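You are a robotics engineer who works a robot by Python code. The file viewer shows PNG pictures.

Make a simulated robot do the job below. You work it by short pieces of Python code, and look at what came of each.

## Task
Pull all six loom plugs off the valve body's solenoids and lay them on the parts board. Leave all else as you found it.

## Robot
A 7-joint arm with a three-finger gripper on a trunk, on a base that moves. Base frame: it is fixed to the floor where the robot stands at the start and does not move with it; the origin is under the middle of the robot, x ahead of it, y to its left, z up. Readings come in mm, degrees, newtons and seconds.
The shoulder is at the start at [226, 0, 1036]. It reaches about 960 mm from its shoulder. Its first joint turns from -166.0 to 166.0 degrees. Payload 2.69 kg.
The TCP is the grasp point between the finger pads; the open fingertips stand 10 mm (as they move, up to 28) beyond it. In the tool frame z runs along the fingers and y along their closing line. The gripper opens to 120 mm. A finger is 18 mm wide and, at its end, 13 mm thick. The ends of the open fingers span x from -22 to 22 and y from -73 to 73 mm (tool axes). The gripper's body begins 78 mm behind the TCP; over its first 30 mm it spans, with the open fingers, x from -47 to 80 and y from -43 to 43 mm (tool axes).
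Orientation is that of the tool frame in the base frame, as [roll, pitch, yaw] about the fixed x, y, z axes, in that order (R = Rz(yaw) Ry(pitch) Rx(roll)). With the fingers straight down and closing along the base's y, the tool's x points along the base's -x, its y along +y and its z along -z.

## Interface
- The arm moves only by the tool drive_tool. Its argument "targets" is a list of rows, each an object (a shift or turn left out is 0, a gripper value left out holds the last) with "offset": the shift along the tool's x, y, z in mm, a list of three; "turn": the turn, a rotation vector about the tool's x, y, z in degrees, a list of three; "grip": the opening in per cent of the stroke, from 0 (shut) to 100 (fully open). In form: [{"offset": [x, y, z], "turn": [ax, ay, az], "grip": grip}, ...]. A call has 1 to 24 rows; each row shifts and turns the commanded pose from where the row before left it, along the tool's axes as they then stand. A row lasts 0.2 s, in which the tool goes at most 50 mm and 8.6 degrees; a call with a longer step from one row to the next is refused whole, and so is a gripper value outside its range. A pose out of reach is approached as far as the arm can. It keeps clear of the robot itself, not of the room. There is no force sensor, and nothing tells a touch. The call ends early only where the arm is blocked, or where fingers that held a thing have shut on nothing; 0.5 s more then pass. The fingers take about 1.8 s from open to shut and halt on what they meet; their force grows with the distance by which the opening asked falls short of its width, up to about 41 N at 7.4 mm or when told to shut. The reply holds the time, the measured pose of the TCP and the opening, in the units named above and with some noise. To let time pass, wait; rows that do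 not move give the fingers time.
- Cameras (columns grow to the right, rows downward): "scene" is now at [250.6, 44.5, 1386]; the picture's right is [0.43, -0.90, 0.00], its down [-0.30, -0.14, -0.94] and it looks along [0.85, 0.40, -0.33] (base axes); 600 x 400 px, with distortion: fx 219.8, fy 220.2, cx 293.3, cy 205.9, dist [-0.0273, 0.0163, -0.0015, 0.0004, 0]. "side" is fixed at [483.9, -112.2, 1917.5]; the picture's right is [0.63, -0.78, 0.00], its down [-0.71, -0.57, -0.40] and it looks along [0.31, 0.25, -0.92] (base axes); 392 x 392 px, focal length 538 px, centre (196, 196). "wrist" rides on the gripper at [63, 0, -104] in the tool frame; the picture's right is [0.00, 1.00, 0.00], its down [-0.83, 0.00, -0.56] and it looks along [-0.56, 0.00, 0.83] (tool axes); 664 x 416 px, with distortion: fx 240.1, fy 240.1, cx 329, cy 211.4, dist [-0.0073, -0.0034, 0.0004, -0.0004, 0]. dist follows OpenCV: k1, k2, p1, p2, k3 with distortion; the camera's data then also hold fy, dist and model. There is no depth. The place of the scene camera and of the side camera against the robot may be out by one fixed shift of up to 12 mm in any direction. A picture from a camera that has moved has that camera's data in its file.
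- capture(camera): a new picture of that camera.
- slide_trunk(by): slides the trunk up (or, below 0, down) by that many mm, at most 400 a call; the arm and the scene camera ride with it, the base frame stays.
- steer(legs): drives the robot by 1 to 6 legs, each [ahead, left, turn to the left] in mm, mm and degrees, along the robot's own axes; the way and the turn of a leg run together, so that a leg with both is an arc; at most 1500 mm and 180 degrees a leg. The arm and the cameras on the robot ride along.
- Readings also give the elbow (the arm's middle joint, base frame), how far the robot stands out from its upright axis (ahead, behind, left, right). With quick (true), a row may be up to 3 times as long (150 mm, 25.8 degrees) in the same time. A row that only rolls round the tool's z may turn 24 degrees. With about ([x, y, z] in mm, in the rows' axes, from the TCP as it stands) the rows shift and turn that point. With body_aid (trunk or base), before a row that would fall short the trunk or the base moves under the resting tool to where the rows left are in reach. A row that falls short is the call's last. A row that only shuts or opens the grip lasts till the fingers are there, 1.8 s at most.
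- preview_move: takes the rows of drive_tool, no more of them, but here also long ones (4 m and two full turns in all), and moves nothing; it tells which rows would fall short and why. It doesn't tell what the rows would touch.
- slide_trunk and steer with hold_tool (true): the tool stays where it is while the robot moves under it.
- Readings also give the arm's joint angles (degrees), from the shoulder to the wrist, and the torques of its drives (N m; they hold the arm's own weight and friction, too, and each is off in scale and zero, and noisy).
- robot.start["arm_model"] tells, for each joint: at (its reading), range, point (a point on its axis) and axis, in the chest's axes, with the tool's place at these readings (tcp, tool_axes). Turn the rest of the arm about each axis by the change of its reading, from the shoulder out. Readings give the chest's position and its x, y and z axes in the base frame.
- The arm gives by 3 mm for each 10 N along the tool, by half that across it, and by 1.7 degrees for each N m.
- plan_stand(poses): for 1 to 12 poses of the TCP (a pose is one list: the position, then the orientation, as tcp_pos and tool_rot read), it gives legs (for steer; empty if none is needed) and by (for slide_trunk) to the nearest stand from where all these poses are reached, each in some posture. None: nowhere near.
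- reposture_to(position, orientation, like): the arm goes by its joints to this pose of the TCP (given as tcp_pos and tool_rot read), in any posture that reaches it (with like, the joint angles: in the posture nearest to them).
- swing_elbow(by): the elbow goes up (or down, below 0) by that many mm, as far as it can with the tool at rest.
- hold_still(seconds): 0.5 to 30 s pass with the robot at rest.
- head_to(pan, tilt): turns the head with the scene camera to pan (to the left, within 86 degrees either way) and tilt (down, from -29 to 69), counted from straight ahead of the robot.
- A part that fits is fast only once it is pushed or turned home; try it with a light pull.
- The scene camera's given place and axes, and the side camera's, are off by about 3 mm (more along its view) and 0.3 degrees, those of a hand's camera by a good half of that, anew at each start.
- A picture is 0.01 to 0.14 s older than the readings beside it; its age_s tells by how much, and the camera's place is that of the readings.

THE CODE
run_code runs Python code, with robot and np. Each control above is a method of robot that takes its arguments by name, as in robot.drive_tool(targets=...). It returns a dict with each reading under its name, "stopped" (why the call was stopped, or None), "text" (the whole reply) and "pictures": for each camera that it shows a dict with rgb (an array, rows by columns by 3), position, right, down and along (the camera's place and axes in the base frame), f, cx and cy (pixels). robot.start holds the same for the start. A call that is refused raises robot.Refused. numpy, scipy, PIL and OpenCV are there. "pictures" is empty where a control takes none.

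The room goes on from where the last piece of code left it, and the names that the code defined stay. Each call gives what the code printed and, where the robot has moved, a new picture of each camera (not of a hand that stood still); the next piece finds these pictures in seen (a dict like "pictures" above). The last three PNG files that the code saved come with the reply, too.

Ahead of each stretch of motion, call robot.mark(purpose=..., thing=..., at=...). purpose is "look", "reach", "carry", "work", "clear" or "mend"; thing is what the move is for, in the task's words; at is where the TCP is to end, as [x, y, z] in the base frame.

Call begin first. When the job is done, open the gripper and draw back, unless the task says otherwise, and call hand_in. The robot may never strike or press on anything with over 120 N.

Request:
begin()

```text
The code runs in /workdir/runs/start0.
time: 0.0
tcp_pos: [393.8, -395.3, 1069.6]
tool_rot: [180.0, -0.1, 180.0]
grip_width: 120.0
joint angles: [14.1, 104.7, 60.5, 102.1, 67.6, 114.3, 55.0]
joint torques: [1.36, 15.65, -10.33, -4.73, 0.16, 0.18, 0.1]
elbow: [551.8, -113.7, 1144.0]
trunk travel left (down, up): [-613.0, 0.0]
robot x, y, heading: [1.1, 1.0, -0.0]
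stands out: [620.0, 306.0, 306.0, 478.0]
chest position: [127.0, 0.4, 1036.2]
chest axes: [[1.0, 0.0, 0.0], [0.0, 1.0, 0.0], [0.0, 0.0, 1.0]]
head pan, tilt: [25.2, 19.3]
at 0 s; pictures: scene, wrist, side
```

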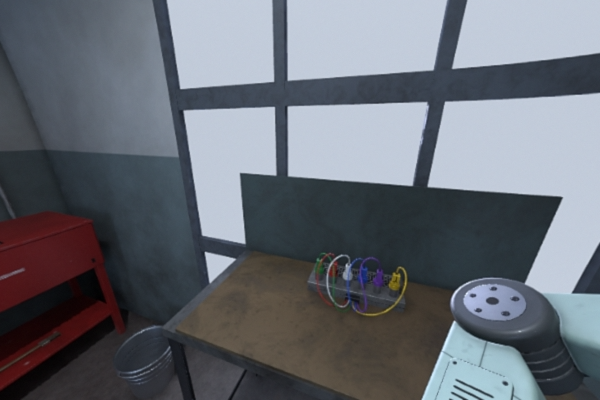

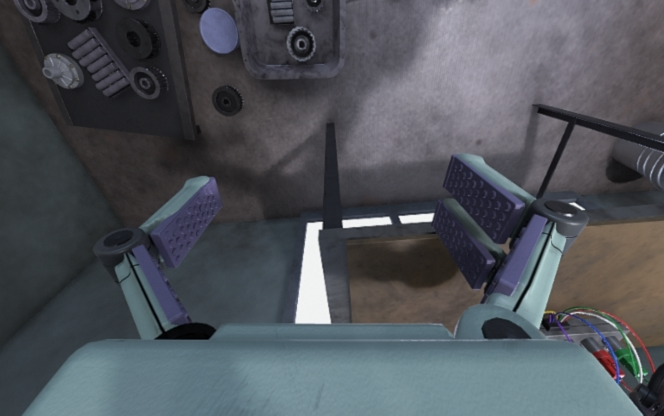

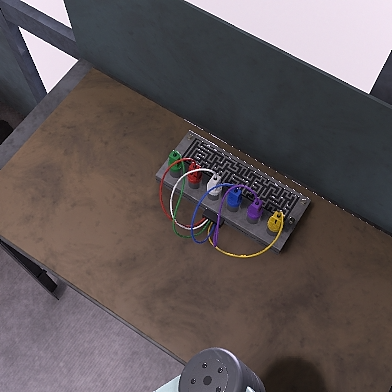

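```python
from PIL import Image
import cv2
s=robot.start
for k,v in s.items():
    if k not in('pictures',): print(k,v)
for k,p in s['pictures'].items():
    print(k,{a:b for a,b in p.items() if a!='rgb'},p['rgb'].shape)
def crop(p,box,sc,name):
    im=Image.fromarray(p['rgb'] if isinstance(p,dict) else p).crop(box)
    im=im.resize((int(im.width*sc),int(im.height*sc)),Image.BICUBIC); im.save(name)
crop(s['pictures']['side'],(140,110,330,280),6,'a.png')
crop(s['pictures']['scene'],(290,230,430,330),8,'b.png')
```

```text
stopped None
text time: 0.0
tcp_pos: [393.8, -395.3, 1069.6]
tool_rot: [180.0, -0.1, 180.0]
grip_width: 120.0
joint angles: [14.1, 104.7, 60.5, 102.1, 67.6, 114.3, 55.0]
joint torques: [1.36, 15.65, -10.33, -4.73, 0.16, 0.18, 0.1]
elbow: [551.8, -113.7, 1144.0]
trunk travel left (down, up): [-613.0, 0.0]
robot x, y, heading: [1.1, 1.0, -0.0]
stands out: [620.0, 306.0, 306.0, 478.0]
chest position: [127.0, 0.4, 1036.2]
chest axes: [[1.0, 0.0, 0.0], [0.0, 1.0, 0.0], [0.0, 0.0, 1.0]]
head pan, tilt: [25.2, 19.3]
time 0.0
tcp_pos [393.8, -395.3, 1069.6]
tool_rot [180.0, -0.1, 180.0]
grip_width 120.0
joint angles [14.1, 104.7, 60.5, 102.1, 67.6, 114.3, 55.0]
joint torques [1.36, 15.65, -10.33, -4.73, 0.16, 0.18, 0.1]
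elbow [551.8, -113.7, 1144.0]
trunk travel left (down, up) [-613.0, 0.0]
robot x, y, heading [1.1, 1.0, -0.0]
stands out [620.0, 306.0, 306.0, 478.0]
chest position [127.0, 0.4, 1036.2]
chest axes [[1.0, 0.0, 0.0], [0.0, 1.0, 0.0], [0.0, 0.0, 1.0]]
head pan, tilt [25.2, 19.3]
arm_model {'at': [14.15, 104.71, 60.54, 102.06, 67.57, 114.35, 55.0], 'range': [[-164.0, 164.0], [-66.0, 124.0], [-147.0, 147.0], [2.0, 147.0], [-164.0, 164.0], [-115.0, 115.0], [-172.0, 172.0]], 'point': [[100.0, 0.0, 100.0], [100.0, 0.0, 0.0], [201.3, -25.5, 27.4], [425.9, -113.8, 108.2], [395.6, -214.0, 167.9], [267.7, -396.7, 268.8], [267.7, -396.7, 198.8]], 'axis': [[0.0, 0.0, -1.0], [-0.2444, -0.9697, 0.0], [0.9379, -0.2364, 0.2539], [0.0942, -0.531, -0.8421], [-0.5225, -0.7464, 0.4122], [0.8192, -0.5735, 0.0001], [0.0001, 0.0, -1.0]], 'slides': [False, False, False, False, False, False, False], 'tcp': [267.7, -396.7, 33.4], 'tool_axes': [[-1.0, -0.0001, -0.0001], [-0.0001, 1.0, 0.0], [0.0001, 0.0, -1.0]]}
scene {'position': array([ 250.6,   44.5, 1386. ]), 'right': array([ 0.4258, -0.9048,  0.    ]), 'down': array([-0.2993, -0.1409, -0.9437]), 'along': array([ 0.8539,  0.4018, -0.3308]), 'f': 219.8, 'cx': 293.3, 'cy': 205.9, 'fy': 220.2, 'dist': array([-0.0273,  0.0163, -0.0015,  0.0004,  0.    ]), 'model': 'radial', 'age_s': 0.094} (400, 600, 3)
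wrist {'position': array([ 329.4, -395.4, 1173.4]), 'right': array([-5.4e-03,  1.0e+00,  8.0e-04]), 'down': array([0.8318, 0.004 , 0.5552]), 'along': array([ 0.5551,  0.0036, -0.8318]), 'f': 240.1, 'cx': 329.0, 'cy': 211.4, 'fy': 240.1, 'dist': array([-0.0073, -0.0034,  0.0004, -0.0004,  0.    ]), 'model': 'radial', 'age_s': 0.095} (416, 664, 3)
side {'position': array([ 483.9, -112.2, 1917.5]), 'right': array([ 0.6255, -0.7802,  0.    ]), 'down': array([-0.7144, -0.5728, -0.402 ]), 'along': array([ 0.3136,  0.2515, -0.9156]), 'f': 538.5, 'cx': 196.0, 'cy': 196.0, 'age_s': 0.097} (392, 392, 3)
at 0 s; pictures: a.png, b.png
```

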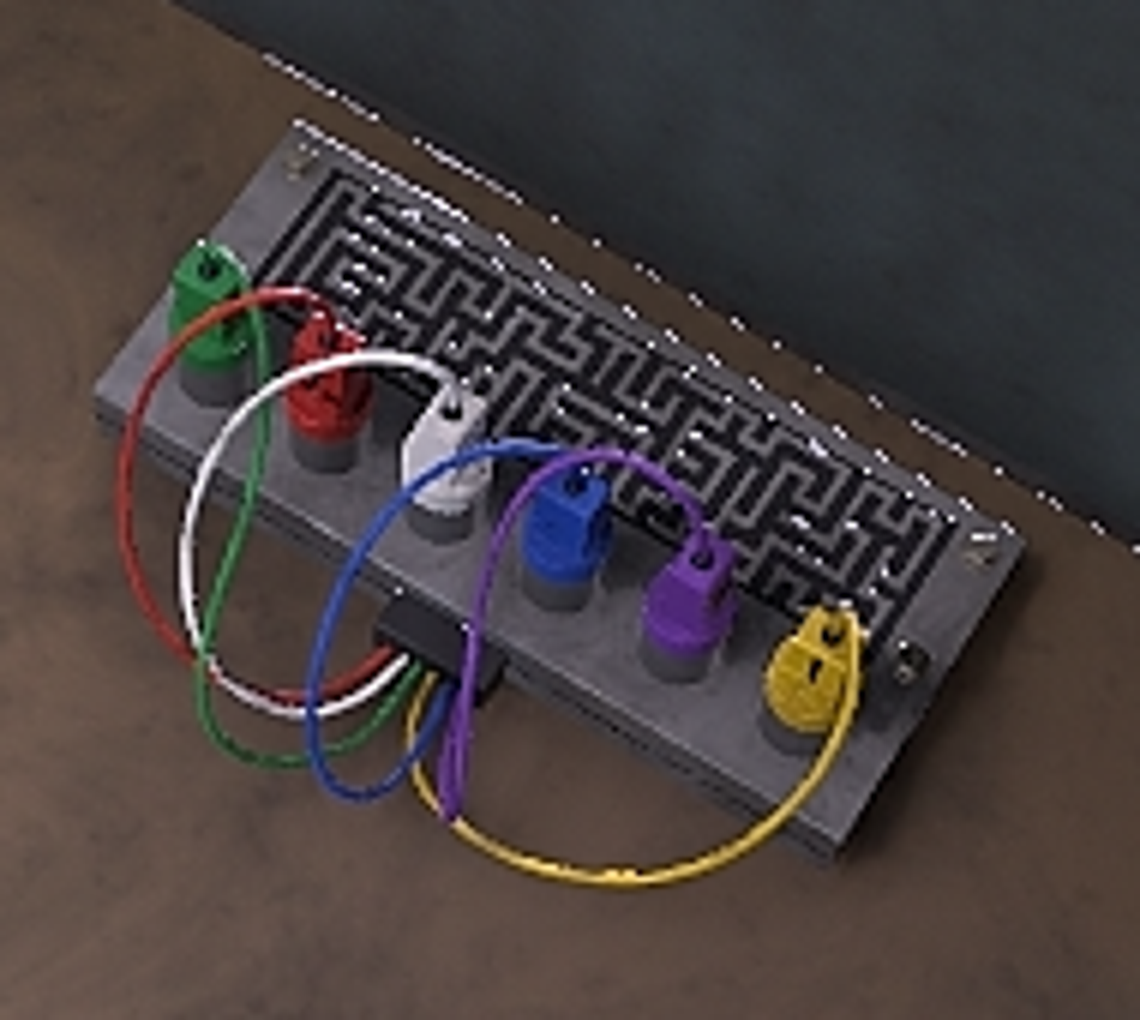

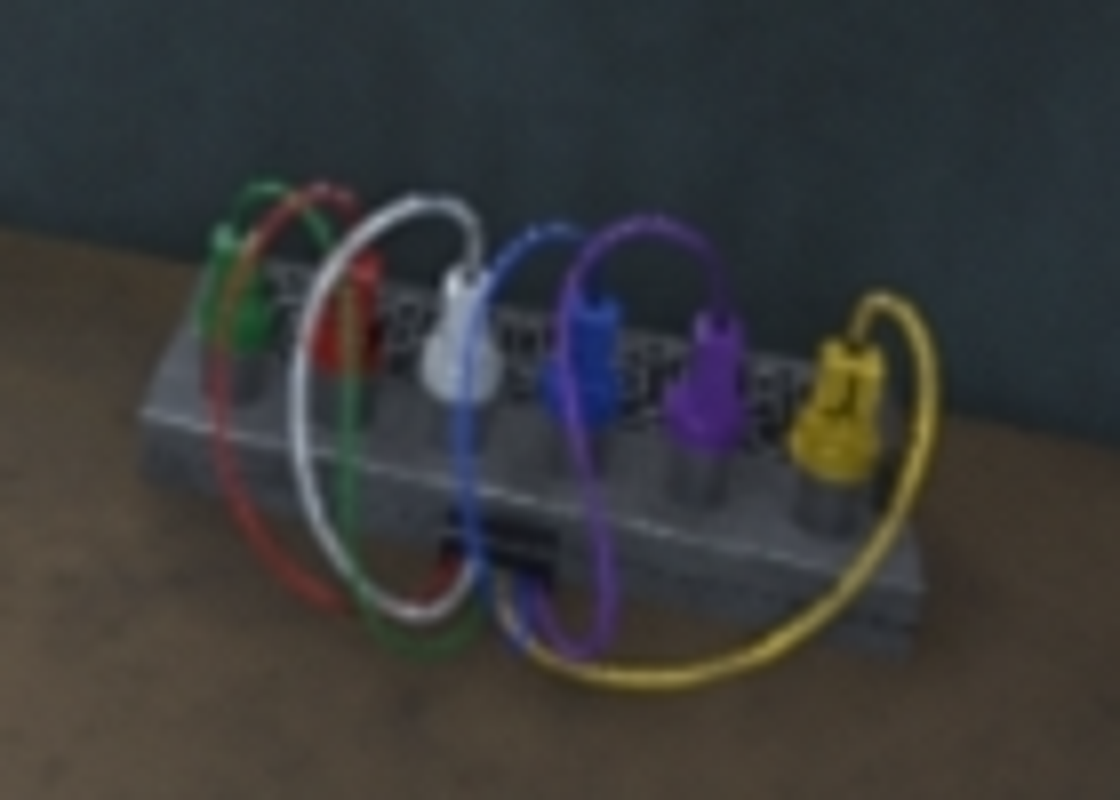

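```python
crop(s['pictures']['side'],(0,0,392,392),3,'a.png')
crop(s['pictures']['scene'],(0,0,600,400),2.5,'b.png')
crop(s['pictures']['wrist'],(0,0,664,416),2,'c.png')
```

```text
at 0 s; pictures: a.png, b.png, c.png
```

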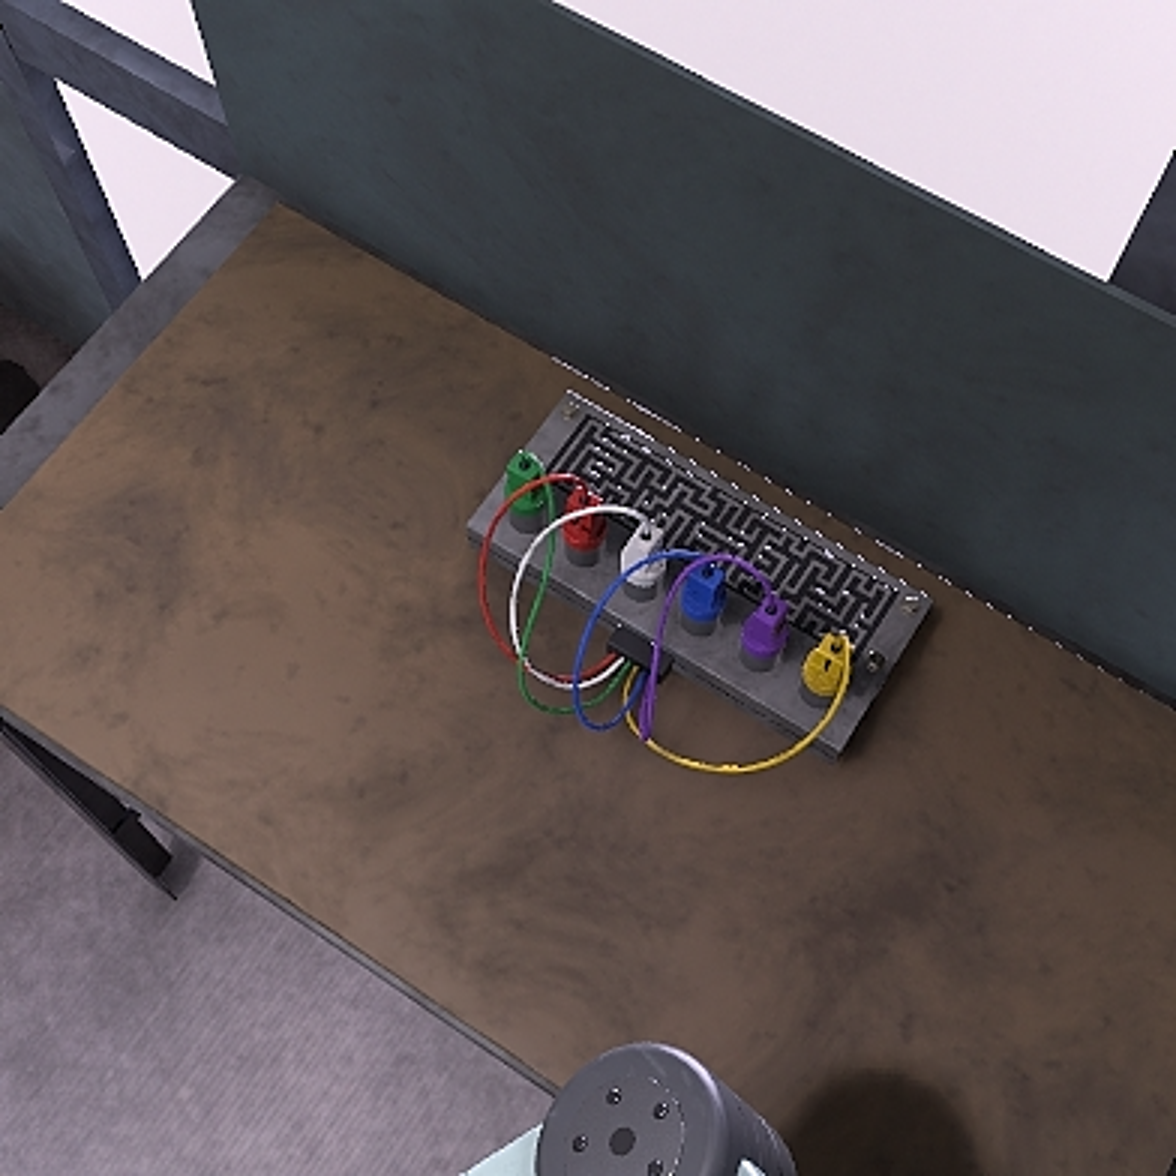

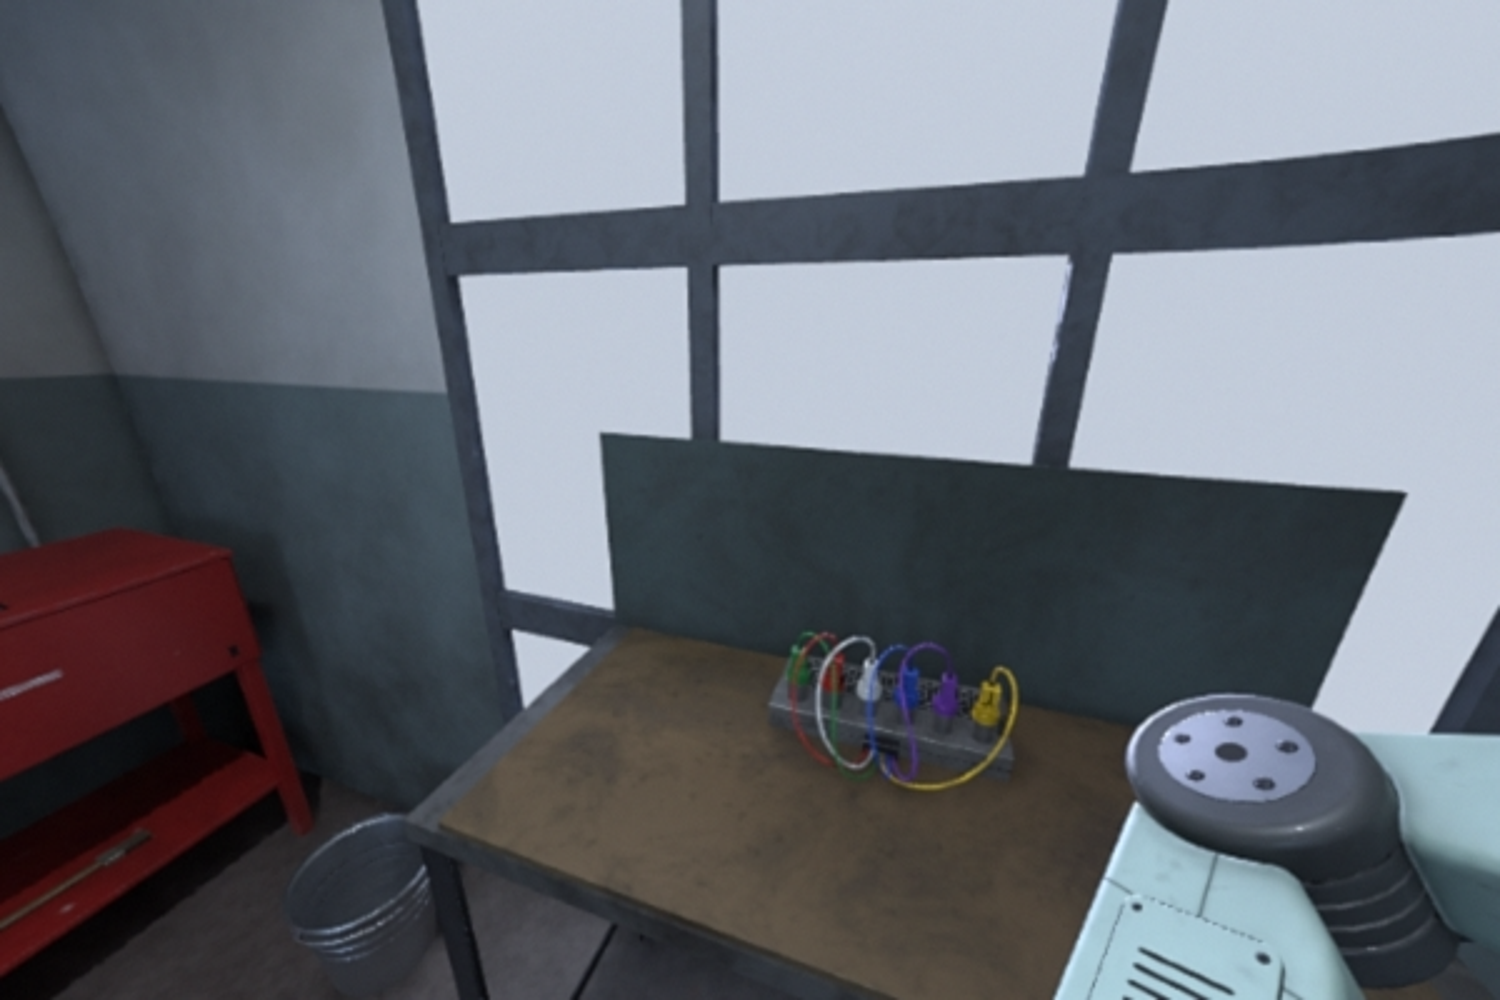

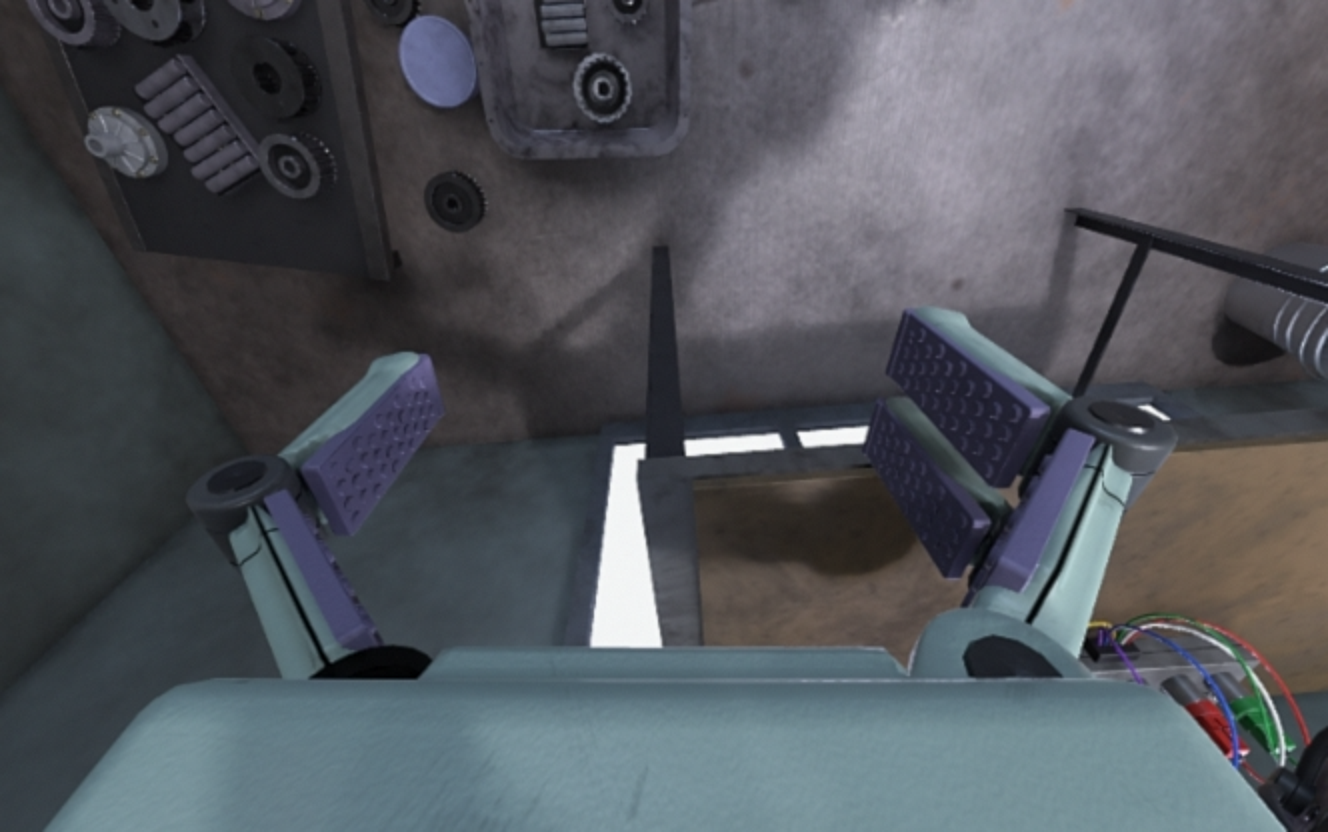

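```python
from scipy.spatial.transform import Rotation as Rot
from scipy.optimize import least_squares
np.set_printoptions(precision=1,suppress=True)
def KD(p):
    K=np.array([[p['f'],0,p['cx']],[0,p.get('fy',p['f']),p['cy']],[0,0,1.]])
    return K,np.array(p.get('dist',np.zeros(5)),float)
def Rc(p): return np.array([p['right'],p['down'],p['along']],float)
def ray(p,u,v):
    K,D=KD(p)
    x=cv2.undistortPoints(np.array([[[u,v]]],float),K,D)[0,0]
    d=Rc(p).T@np.array([x[0],x[1],1]); return np.array(p['position'],float),d/np.linalg.norm(d)
def proj(p,P):
    K,D=KD(p); P=np.atleast_2d(np.array(P,float))
    X=(P-p['position'])@Rc(p).T
    return cv2.projectPoints(X,np.zeros(3),np.zeros(3),K,D)[0][:,0]
def tri(obs):
    A=np.zeros((3,3));b=np.zeros(3)
    for p,u,v in obs:
        o,d=ray(p,u,v);M=np.eye(3)-np.outer(d,d);A+=M;b+=M@o
    P=np.linalg.solve(A,b)
    return P,[np.round(proj(p,P)[0]-[u,v],1).tolist() for p,u,v in obs]
def onz(p,u,v,z):
    o,d=ray(p,u,v);return o+d*(z-o[2])/d[2]
S0=s['pictures']['side'];C0=s['pictures']['scene'];W0=s['pictures']['wrist']
sd=lambda x,y:(S0,140+x/6-.5,110+y/6-.5)
sc=lambda x,y:(C0,290+x/8-.5,230+y/8-.5)
for n,a,b in [('green',(208,268),(228,232)),('red',(328,338),(362,256)),('white',(452,408),(470,275)),('blue',(578,485),(596,302)),('purple',(703,555),(720,320)),('yellow',(833,632),(852,347)),
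 ('FL',(97,388),(143,408)),('FR',(833,838),(922,590)),('FRb',(830,865),(905,660))]:
    print(n,*tri([sd(*a),sc(*b)]))
print('board BL',*tri([(S0,280/3-.5,203/3-.5),(C0,627/2.5-.5,629/2.5-.5)]))
```

```text
green [845.8 234.1 986.4] [[-0.6, -0.4], [0.4, 0.2]]
red [848.9 182.7 989.5] [[0.9, 0.8], [-0.7, -0.4]]
white [854.9 138.9 988.2] [[0.0, 0.1], [-0.1, -0.0]]
blue [858.9  91.6 987.1] [[0.1, 0.1], [-0.1, -0.0]]
purple [863.5  46.7 989. ] [[-0.1, -0.1], [0.1, 0.0]]
yellow [868.5   0.7 987.5] [[-0.3, -0.3], [0.2, 0.1]]
FL [813.4 258.5 915.3] [[0.2, 0.1], [-0.1, -0.1]]
FR [839.8 -33.2 913.3] [[0.1, 0.2], [-0.2, -0.1]]
FRb [844.9 -34.1 876. ] [[-0.1, -0.1], [0.1, 0.1]]
board BL [950.7 582.9 866.6] [[-1.9, -0.9], [1.0, 0.4]]
at 0 s; pictures: none, as the robot has not moved
```

```python
def avg(cam,n=8):
    L=[robot.capture(camera=cam)['pictures'][cam] for i in range(n)]
    p=dict(L[-1]); p['rgb']=np.clip(np.mean([q['rgb'].astype(float) for q in L],0)+.5,0,255).astype(np.uint8)
    for k in('position','right','down','along'): p[k]=np.mean([q[k] for q in L],0)
    return p
S1=avg('side');C1=avg('scene')
def crop(p,box,sc,name,g=1.0,m=Image.LANCZOS):
    a=p['rgb'] if isinstance(p,dict) else p
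    a=(255*(a/255.)**g).astype(np.uint8)
    im=Image.fromarray(a).crop(box)
    im=im.resize((int(im.width*sc),int(im.height*sc)),m); im.save(name); return im
crop(S1,(160,140,230,210),16,'a.png',.7)
crop(S1,(220,175,295,245),16,'b.png',.7)
crop(C1,(310,250,410,300),14,'c.png',.7)
for n,u,v in [('BL',280/3,203/3),('L',0,512/3),('F1',0,708/3),('F2',558/3,1085/3),('back',1176/3,708/3),('vbBL',570/3,393/3)]:
    print(n,onz(S0,u-.5,v-.5,875))
print(onz(C0,441/2.5,824/2.5,875),onz(W0,693/2,490/2,875),onz(W0,1320/2,440/2,875))
print(onz(S0,*sd(297,122)[1:],914),onz(S0,*sd(1025,540)[1:],914))
```

```text
BL [947.9 572.3 875. ]
L [623.  543.4 875. ]
F1 [520.2 432.9 875. ]
F2 [566.5 -20.9 875. ]
back [1022.5 -193.6  875. ]
vbBL [956.5 285.4 875. ]
[517.6 520.5 875. ] [ 595.  -364.9  875. ] [542.  129.3 875. ]
[939.5 272.4 914. ] [966.7 -22.4 914. ]
at 0 s; pictures: a.png, b.png, c.png
```

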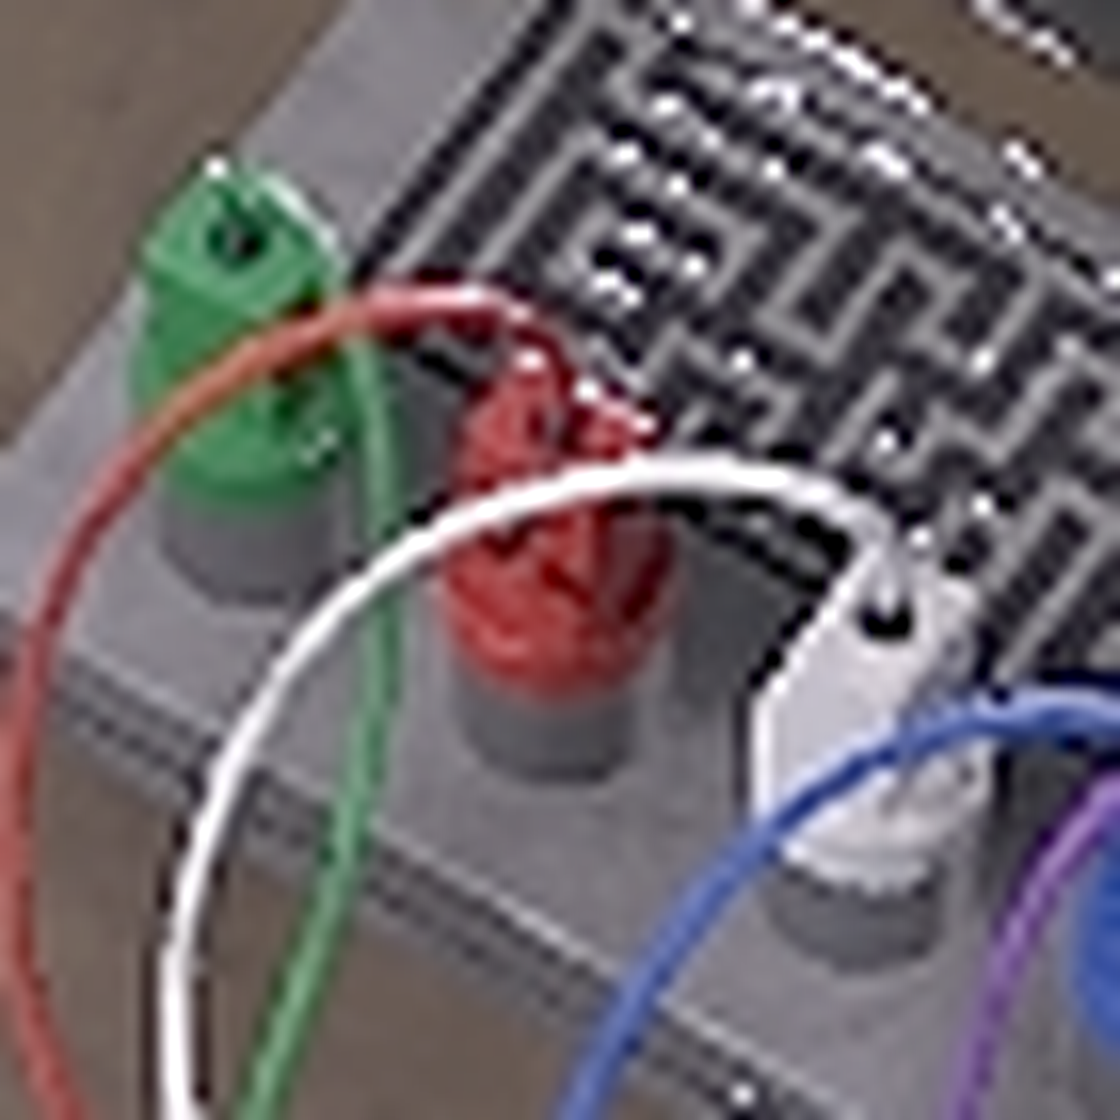

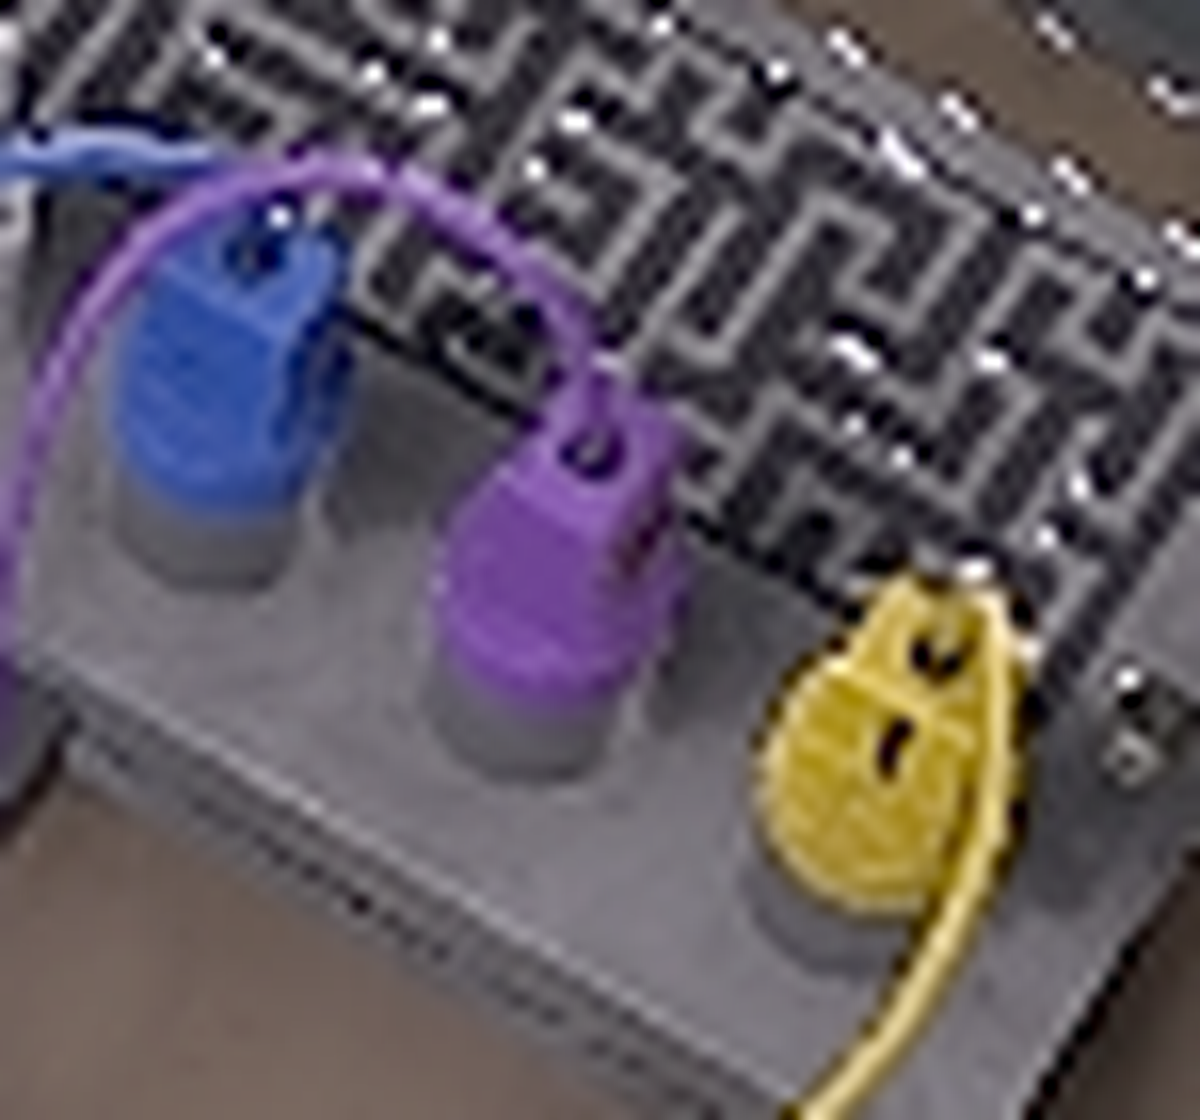

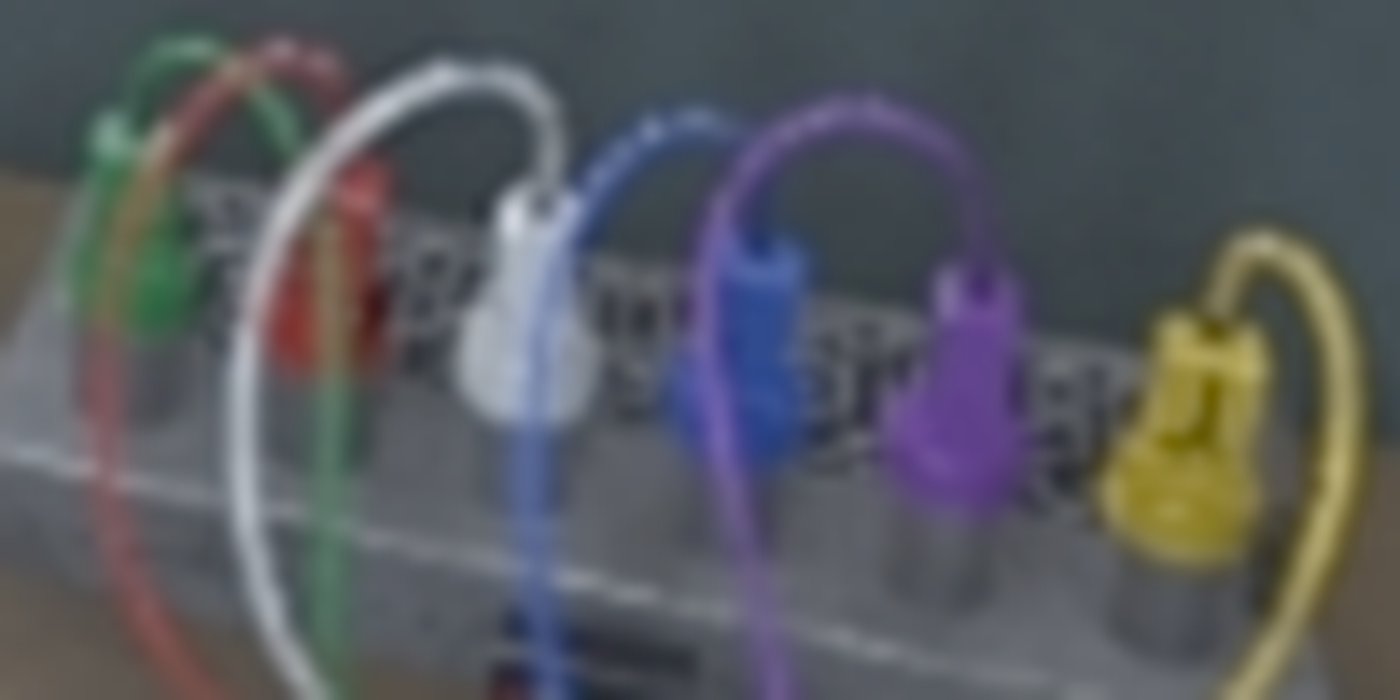

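```python
from scipy.interpolate import splprep,splev,CubicSpline
LS={'yellow':([(833,632),(838,612),(852,620),(853,680),(835,745),(790,805),(720,855),(620,878),(520,860),(450,820),(415,770),(415,720),(432,678)],
 [(852,345),(862,312),(885,298),(915,320),(930,380),(920,460),(880,545),(820,615),(740,662),(650,680),(570,670),(520,640),(500,585)]),
'purple':([(703,555),(697,520),(660,478),(600,453),(540,475),(500,535),(478,620),(465,720),(458,790),(450,818),(446,780),(450,730),(465,695)],
 [(720,320),(718,270),(695,232),(650,220),(600,238),(570,290),(570,370),(590,470),(608,570),(605,635),(580,657),(550,635),(535,590)]),
'blue':([(578,485),(580,462),(555,448),(505,445),(440,468),(380,525),(335,600),(313,690),(320,765),(355,797),(400,775),(432,725),(450,688)],
 [(596,302),(595,262),(580,236),(550,229),(510,250),(480,305),(467,400),(468,500),(482,590),(505,635),(522,645),(522,615),(520,585)]),
'white':([(452,408),(450,380),(415,360),(360,356),(290,375),(230,425),(195,500),(186,590),(205,660),(250,702),(310,713),(365,695),(408,658)],
 [(470,275),(474,235),(460,207),(425,202),(370,228),(320,290),(298,380),(305,480),(340,565),(385,608),(425,615),(458,595),(470,570)]),
'red':([(328,338),(325,310),(290,293),(235,302),(175,345),(135,420),(122,510),(140,595),(190,660),(260,695),(320,693),(365,672),(392,650)],
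 [(362,256),(360,215),(345,193),(320,188),(275,215),(238,280),(218,370),(225,465),(260,545),(310,595),(370,612),(425,595),(452,565)]),
'green':([(208,268),(215,248),(240,265),(260,330),(264,420),(248,510),(218,600),(203,680),(220,740),(275,765),(340,748),(390,710),(420,668)],
 [(228,232),(238,203),(268,186),(305,205),(338,265),(352,350),(350,460),(350,560),(375,625),(420,652),(460,640),(482,610),(486,578)])}
def dens(P,n=200):
    P=np.array(P,float);t=np.r_[0,np.cumsum(np.linalg.norm(np.diff(P,axis=0),axis=1)**.5)]
    return CubicSpline(t,P)(np.linspace(0,t[-1],n))
from scipy.spatial import cKDTree
lead={}
for n,(a,b) in LS.items():
    A=dens([sd(*q)[1:] for q in a]);B=dens([sc(*q)[1:] for q in b])
    P0=np.array([tri([sd(*q),sc(*r)])[0] for q,r in zip(a,b)])
    Q=dens(P0,300);l=np.r_[0,np.cumsum(np.linalg.norm(np.diff(Q,axis=0),axis=1))]
    X0=np.array([np.interp(np.linspace(0,l[-1],25),l,Q[:,k]) for k in range(3)]).T
    ta,tb=cKDTree(dens(A,3000)),cKDTree(dens(B,3000))
    def f(x):
        X=x.reshape(-1,3);d=np.linalg.norm(np.diff(X,axis=0),axis=1)
        return np.r_[ta.query(proj(S0,X))[0],1.5*tb.query(proj(C0,X))[0],.25*np.diff(X,3,axis=0).ravel(),.3*np.diff(d),X[0]-P0[0],X[-1]-P0[-1]]
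    r=least_squares(f,X0.ravel(),max_nfev=60,diff_step=1e-4);X=r.x.reshape(-1,3);lead[n]=X
    print(n,round(r.cost,1),'len',np.linalg.norm(np.diff(X,axis=0),axis=1).sum().round(),'top',X[:,2].max().round(),'end',X[-1]);print(X[::2].round().tolist())
try:
    import matplotlib;matplotlib.use('Agg');import matplotlib.pyplot as plt
    print('mpl ok')
except Exception as e: print(e)
COL={'yellow':(200,170,0),'purple':(150,0,200),'blue':(0,60,255),'white':(120,120,120),'red':(230,0,0),'green':(0,160,0)}
im=np.full((1400,1300,3),255,np.uint8)
for n,X in lead.items():
    X=dens(X)
    cv2.polylines(im,[np.c_[(300-X[:,1])*3.4,(920-X[:,0])*3.4].astype(np.int32)],False,COL[n],8)
    cv2.polylines(im,[np.c_[(300-X[:,1])*3.4,750+(1050-X[:,2])*3.4].astype(np.int32)],False,COL[n],8)
    cv2.circle(im,(int((300-X[0,1])*3.4),int((920-X[0,0])*3.4)),30,COL[n],2)
Image.fromarray(im).save('a.png')
```

```text
yellow 1.4 len 299.0 top 1016.0 end [811.4 109.3 883.7]
[[868.0, 1.0, 989.0], [867.0, -3.0, 1010.0], [854.0, -14.0, 1016.0], [837.0, -22.0, 1004.0], [821.0, -22.0, 983.0], [806.0, -16.0, 959.0], [793.0, -3.0, 936.0], [783.0, 15.0, 917.0], [776.0, 37.0, 903.0], [773.0, 60.0, 894.0], [776.0, 83.0, 888.0], [789.0, 101.0, 885.0], [811.0, 109.0, 884.0]]
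purple 2.0 len 294.0 top 1028.0 end [813.3  96.6 884.7]
[[864.0, 47.0, 989.0], [862.0, 52.0, 1014.0], [860.0, 68.0, 1028.0], [854.0, 88.0, 1023.0], [839.0, 99.0, 1009.0], [819.0, 96.0, 991.0], [799.0, 86.0, 974.0], [781.0, 76.0, 956.0], [769.0, 68.0, 934.0], [768.0, 68.0, 911.0], [780.0, 75.0, 891.0], [796.0, 85.0, 879.0], [813.0, 97.0, 885.0]]
blue 0.8 len 292.0 top 1027.0 end [811.6 101.9 886.4]
[[859.0, 92.0, 987.0], [857.0, 95.0, 1010.0], [843.0, 106.0, 1025.0], [823.0, 118.0, 1027.0], [800.0, 124.0, 1018.0], [779.0, 124.0, 1003.0], [763.0, 120.0, 982.0], [753.0, 115.0, 960.0], [748.0, 108.0, 937.0], [752.0, 99.0, 916.0], [767.0, 94.0, 900.0], [788.0, 96.0, 890.0], [812.0, 102.0, 886.0]]
white 1.8 len 289.0 top 1023.0 end [811.4 120.4 886.2]
[[855.0, 139.0, 988.0], [853.0, 140.0, 1011.0], [846.0, 152.0, 1023.0], [833.0, 169.0, 1019.0], [816.0, 183.0, 1006.0], [795.0, 188.0, 989.0], [776.0, 184.0, 969.0], [763.0, 175.0, 947.0], [757.0, 163.0, 926.0], [759.0, 149.0, 908.0], [770.0, 134.0, 895.0], [789.0, 124.0, 888.0], [811.0, 120.0, 886.0]]
red 3.8 len 290.0 top 1021.0 end [810.1 126.8 887.1]
[[849.0, 183.0, 990.0], [847.0, 185.0, 1013.0], [838.0, 199.0, 1021.0], [822.0, 212.0, 1012.0], [803.0, 218.0, 993.0], [787.0, 218.0, 970.0], [774.0, 212.0, 946.0], [764.0, 200.0, 924.0], [760.0, 183.0, 906.0], [762.0, 163.0, 895.0], [771.0, 144.0, 892.0], [788.0, 131.0, 892.0], [810.0, 127.0, 887.0]]
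green 1.4 len 305.0 top 1017.0 end [811.4 114.7 885. ]
[[846.0, 234.0, 986.0], [846.0, 227.0, 1008.0], [838.0, 208.0, 1017.0], [823.0, 190.0, 1013.0], [804.0, 175.0, 1001.0], [782.0, 166.0, 987.0], [762.0, 160.0, 969.0], [748.0, 155.0, 947.0], [741.0, 148.0, 924.0], [744.0, 135.0, 905.0], [760.0, 121.0, 892.0], [784.0, 114.0, 886.0], [811.0, 115.0, 885.0]]
No module named 'matplotlib'
at 0 s; pictures: a.png
```

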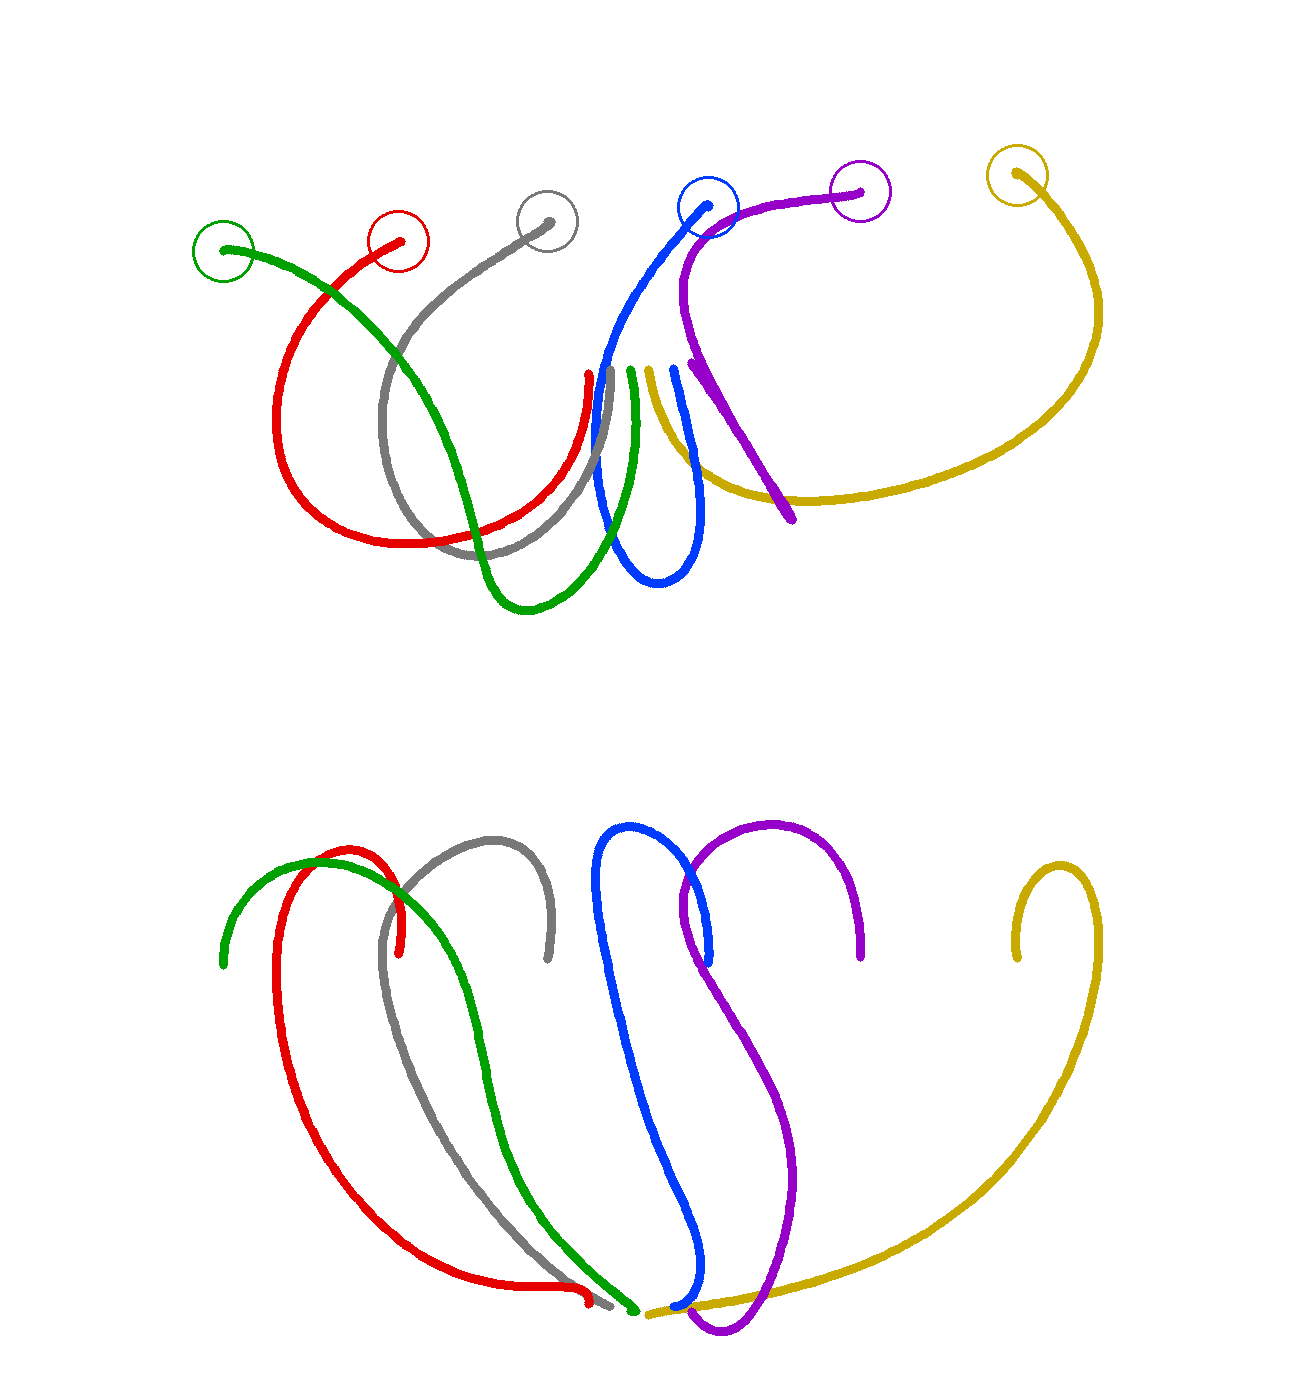

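```python
last=dict(s)
def RofE(e): return Rot.from_euler('xyz',e,degrees=True).as_matrix()
def EofR(R): return Rot.from_matrix(R).as_euler('xyz',degrees=True)
def Rz(a): return Rot.from_euler('z',a,degrees=True).as_matrix()
def Ry(a): return Rot.from_euler('y',a,degrees=True).as_matrix()
def Rx(a): return Rot.from_euler('x',a,degrees=True).as_matrix()
R0=np.diag([-1.,1,-1])
def RD(yaw,tilt=0): return Rz(yaw)@Ry(tilt)@R0
def rows_from(p,R,poses):
    out=[]
    for q,Q,g in poses:
        r={'offset':(R.T@(np.array(q,float)-p)).tolist(),'turn':Rot.from_matrix(R.T@Q).as_rotvec(degrees=True).tolist()}
        if g is not None: r['grip']=float(g)
        out.append(r);p=np.array(q,float);R=Q
    return out
def cur(): return np.array(last['tcp_pos'],float),RofE(last['tool_rot'])
def prev(poses): 
    r=robot.preview_move(targets=rows_from(*cur(),[(q,Q,None) for q,Q in poses]));print(r['text']);return r
r=prev([((868,0,1070),RD(-84.5)),((868,0,975),RD(-84.5))]);print(r.keys())
r=prev([((868,0,1070),RD(95.5)),((868,0,975),RD(95.5))])
r=prev([((846,234,1070),RD(5.5)),((846,234,975),RD(5.5))])
print(robot.plan_stand(poses=[[868,0,975,*EofR(RD(-84.5))],[849,183,1070,*EofR(RD(-84.5))],[846,234,1070,*EofR(RD(5.5))],[640,110,900,*EofR(RD(5.5))]]))
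print('panel',tri([(S0,1176/3,318/3),(C0,1100/2.5,470/2.5)]))
for uv in [(601/2.5,433/2.5),(1406/2.5,492/2.5)]:
    o,d=ray(C0,*uv); n=np.array([np.cos(np.radians(5.5)),np.sin(np.radians(5.5)),0]); t=(np.array([1022.5,-193.6,875])-o)@n/(d@n);print(o+t*d)
```

```text
would fall short: row 1, 2 (row 1: joint 6, 7 at its end (1 is at the shoulder); short by 204.0 mm and 28.0 degrees; another posture of the arm reaches the last pose; with body_aid the robot looks for a place from which the rows are in reach)
dict_keys(['stopped', 'text', 'would fall short', 'pictures'])
every row is in reach
would fall short: row 1, 2 (row 1: joint 6, 7 at its end (1 is at the shoulder); short by 20.0 mm and 0.0 degrees; another posture of the arm reaches the last pose; with body_aid the robot looks for a place from which the rows are in reach)
{'stopped': None, 'text': 'legs: [[150.0, 75.0, 0.0]]\nby: 0.0', 'legs': [[150.0, 75.0, 0.0]], 'by': 0.0, 'pictures': {}}
panel (array([1021. ,  -72.5, 1221.5]), [[5.3, 6.4], [-4.5, -1.6]])
[ 945.7  604.4 1219.6]
[1038.  -354.3 1219.4]
at 0 s; pictures: scene, wrist, side
```

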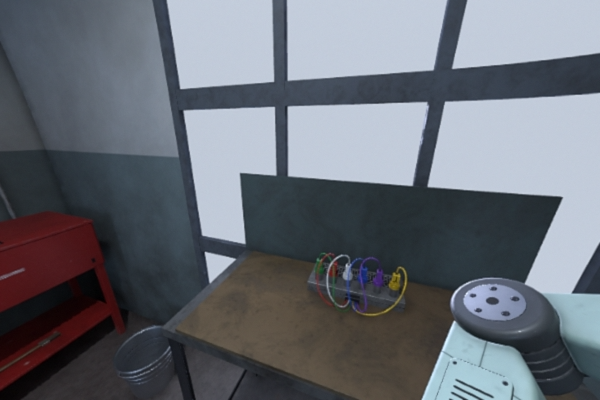

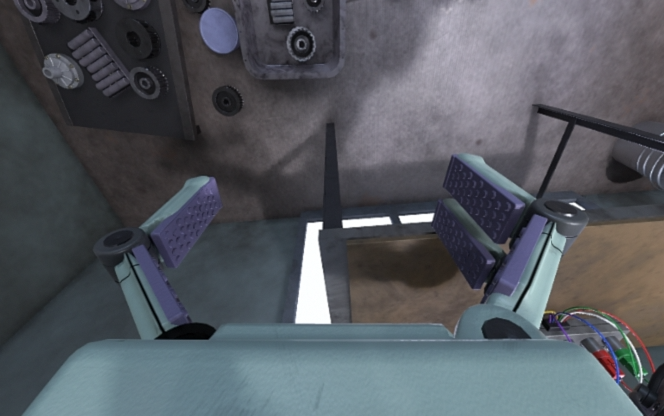

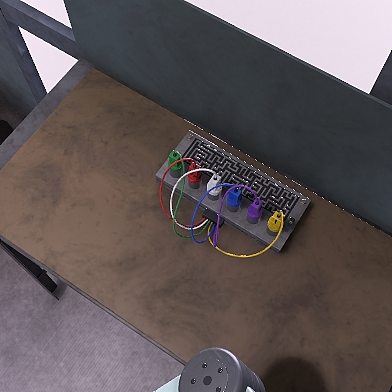

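```python
AM=s['arm_model'];qa=np.array(AM['at']);rng=np.array(AM['range'])
def fk(q,chest):
    R=np.eye(3);t=np.zeros(3);pts=[]
    for i in range(7):
        a=np.array(AM['axis'][i]);p=np.array(AM['point'][i]);pts.append(R@p+t+chest)
        r=Rot.from_rotvec(a/np.linalg.norm(a)*np.radians(q[i]-qa[i])).as_matrix()
        t=R@(p-r@p)+t;R=R@r
    return R@np.array(AM['tcp'])+t+chest,R@np.array(AM['tool_axes']).T,pts
def ik(p,R,chest,q0,w=.02):
    def f(q):
        a,B,_=fk(q,chest)
        return np.r_[a-p,5*Rot.from_matrix(B.T@R).as_rotvec(degrees=True),w*(q-q0)]
    r=least_squares(f,np.clip(q0,rng[:,0]+1,rng[:,1]-1),bounds=(rng[:,0],rng[:,1]))
    return r.x,np.linalg.norm(r.fun[:6])
rs=np.random.RandomState(0)
ch=np.array([127+150,0,1036.2])
for P,yaw in [((868,0,1070),-84.5),((863,47,975),5.5),((846,234,1070),5.5)]:
    print(P,yaw);out=[]
    for i in range(25):
        q,e=ik(np.array(P,float),RD(yaw),ch,rs.uniform(rng[:,0],rng[:,1]),.005)
        if e<1: out.append((np.minimum(q-rng[:,0],rng[:,1]-q).min(),q,fk(q,ch)[2][3]))
    for m,q,el in sorted(out,key=lambda x:x[2][1]): print(round(m),q.round(),el.round())
```

```text
(868, 0, 1070) -84.5
9 [  50.  115.  -73.   90.  116. -105.  131.] [ 608. -227. 1197.]
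0 [ 46. 105. -64.  90. -74. 115. -45.] [ 637. -227. 1144.]
0 [ 53. 124. -82.  90. -56.  97. -54.] [ 584. -214. 1242.]
0 [ 53. 124. -82.  90. -56.  97. -54.] [ 584. -214. 1242.]
0 [ -53.  124.   82.   90.   56.   97. -137.] [ 584.  214. 1242.]
2 [ -52.  122.   80.   90.   58.   99. -138.] [ 589.  218. 1232.]
0 [ -46.  105.   64.   90. -106. -115.   34.] [ 637.  227. 1144.]
0 [ -46.  105.   64.   90. -106. -115.   34.] [ 637.  227. 1144.]
0 [ -46.  105.   64.   90. -106. -115.   34.] [ 637.  227. 1144.]
0 [ -46.  105.   64.   90.   74.  115. -146.] [ 637.  227. 1144.]
2 [ -47.  107.   66.   90. -108. -113.   35.] [ 632.  228. 1154.]
(863, 47, 975) 5.5
0 [  42.   91.  -64.  100.  -85.  115. -126.] [ 667. -215. 1055.]
0 [  42.   91.  -64.  100.   95. -115.   54.] [ 667. -215. 1055.]
0 [  49.  124.  -92.  100.  -57.   83. -137.] [ 601. -201. 1236.]
0 [-60. 124.  92. 100.  57.  83. 137.] [ 559.  241. 1236.]
8 [ -60.  116.   86.  100. -117.  -89.  -46.] [ 570.  259. 1199.]
8 [-60. 116.  86. 100.  63.  89. 134.] [ 570.  259. 1198.]
0 [ -53.   91.   64.  100.  -95. -115.  -54.] [ 621.  267. 1055.]
0 [ -53.   91.   64.  100.  -95. -115.  -54.] [ 621.  267. 1055.]
0 [-53.  91.  65. 100.  85. 115. 126.] [ 621.  267. 1055.]
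17 [-58. 107.  78. 100.  71.  98. 130.] [ 587.  272. 1148.]
13 [ -57.  103.   75.  100. -106. -102.  -51.] [ 595.  275. 1127.]
(846, 234, 1070) 5.5
0 [  21.  124.  -86.   82.  -57.   97. -121.] [ 667.  -73. 1239.]
0 [  21.  124.  -86.   82.  -57.   97. -121.] [ 667.  -73. 1239.]
0 [  16.  105.  -66.   82.  -77.  115. -113.] [ 716.  -63. 1146.]
0 [  16.  105.  -66.   82.  -77.  115. -113.] [ 716.  -63. 1146.]
0 [  16.  105.  -66.   82.  103. -115.   67.] [ 716.  -63. 1146.]
0 [  16.  105.  -66.   82.  103. -115.   67.] [ 716.  -63. 1146.]
0 [  16.  105.  -66.   82.  103. -115.   67.] [ 716.  -63. 1146.]
0 [ -74.  124.   86.   82. -123.  -97.  -17.] [ 493.  276. 1239.]
5 [ -73.  119.   81.   82. -118. -102.  -20.] [ 500.  290. 1214.]
0 [-69. 105.  66.  82.  77. 115. 155.] [ 530.  309. 1146.]
0 [-69. 105.  66.  82.  77. 115. 155.] [ 530.  309. 1146.]
0 [ -69.  105.   66.   82. -103. -115.  -25.] [ 530.  309. 1146.]
0 [-69. 105.  66.  82.  77. 115. 155.] [ 530.  309. 1146.]
0 [ -69.  105.   66.   82. -103. -115.  -25.] [ 530.  309. 1146.]
0 [ -69.  105.   66.   82. -103. -115.  -25.] [ 530.  309. 1146.]
0 [ -69.  105.   66.   82. -103. -115.  -25.] [ 530.  309. 1146.]
at 0 s; pictures: none, as the robot has not moved
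```

```python
def best(P,yaw,ch):
    b=(-99,None)
    for q2 in (100,108,114,119):
        q0=np.array([-55,q2,80,100,65,100,140-yaw]);q,e=ik(np.array(P,float),RD(yaw),ch,q0,np.array([.001,.3,.001,.001,.001,.001,.001]))
        m=np.minimum(q-rng[:,0],rng[:,1]-q).min() if e<1 else -e
        if m>b[0]: b=(m,q)
    return b
PP=[((868,0,1070),95.5),((846,234,1070),5.5),((846,234,990),5.5),((640,110,905),5.5),((700,-70,905),95),((680,280,905),95),((640,110,1050),5.5)]
for bx,by in [(80,60),(110,75),(150,75),(150,0),(110,120)]:
    print(bx,by,[round(best(P,y,np.array([127+bx,by,1036.2]))[0]) for P,y in PP])
```

```text
80 60 [8, 8, 15, 14, 21, 21, 10]
110 75 [8, 8, 15, 9, 21, 21, 10]
150 75 [9, 9, 16, 2, 17, 19, 10]
150 0 [9, 9, 15, 5, 13, 21, 10]
110 120 [8, 9, 15, 8, 21, 21, 10]
at 0 s; pictures: none, as the robot has not moved
```

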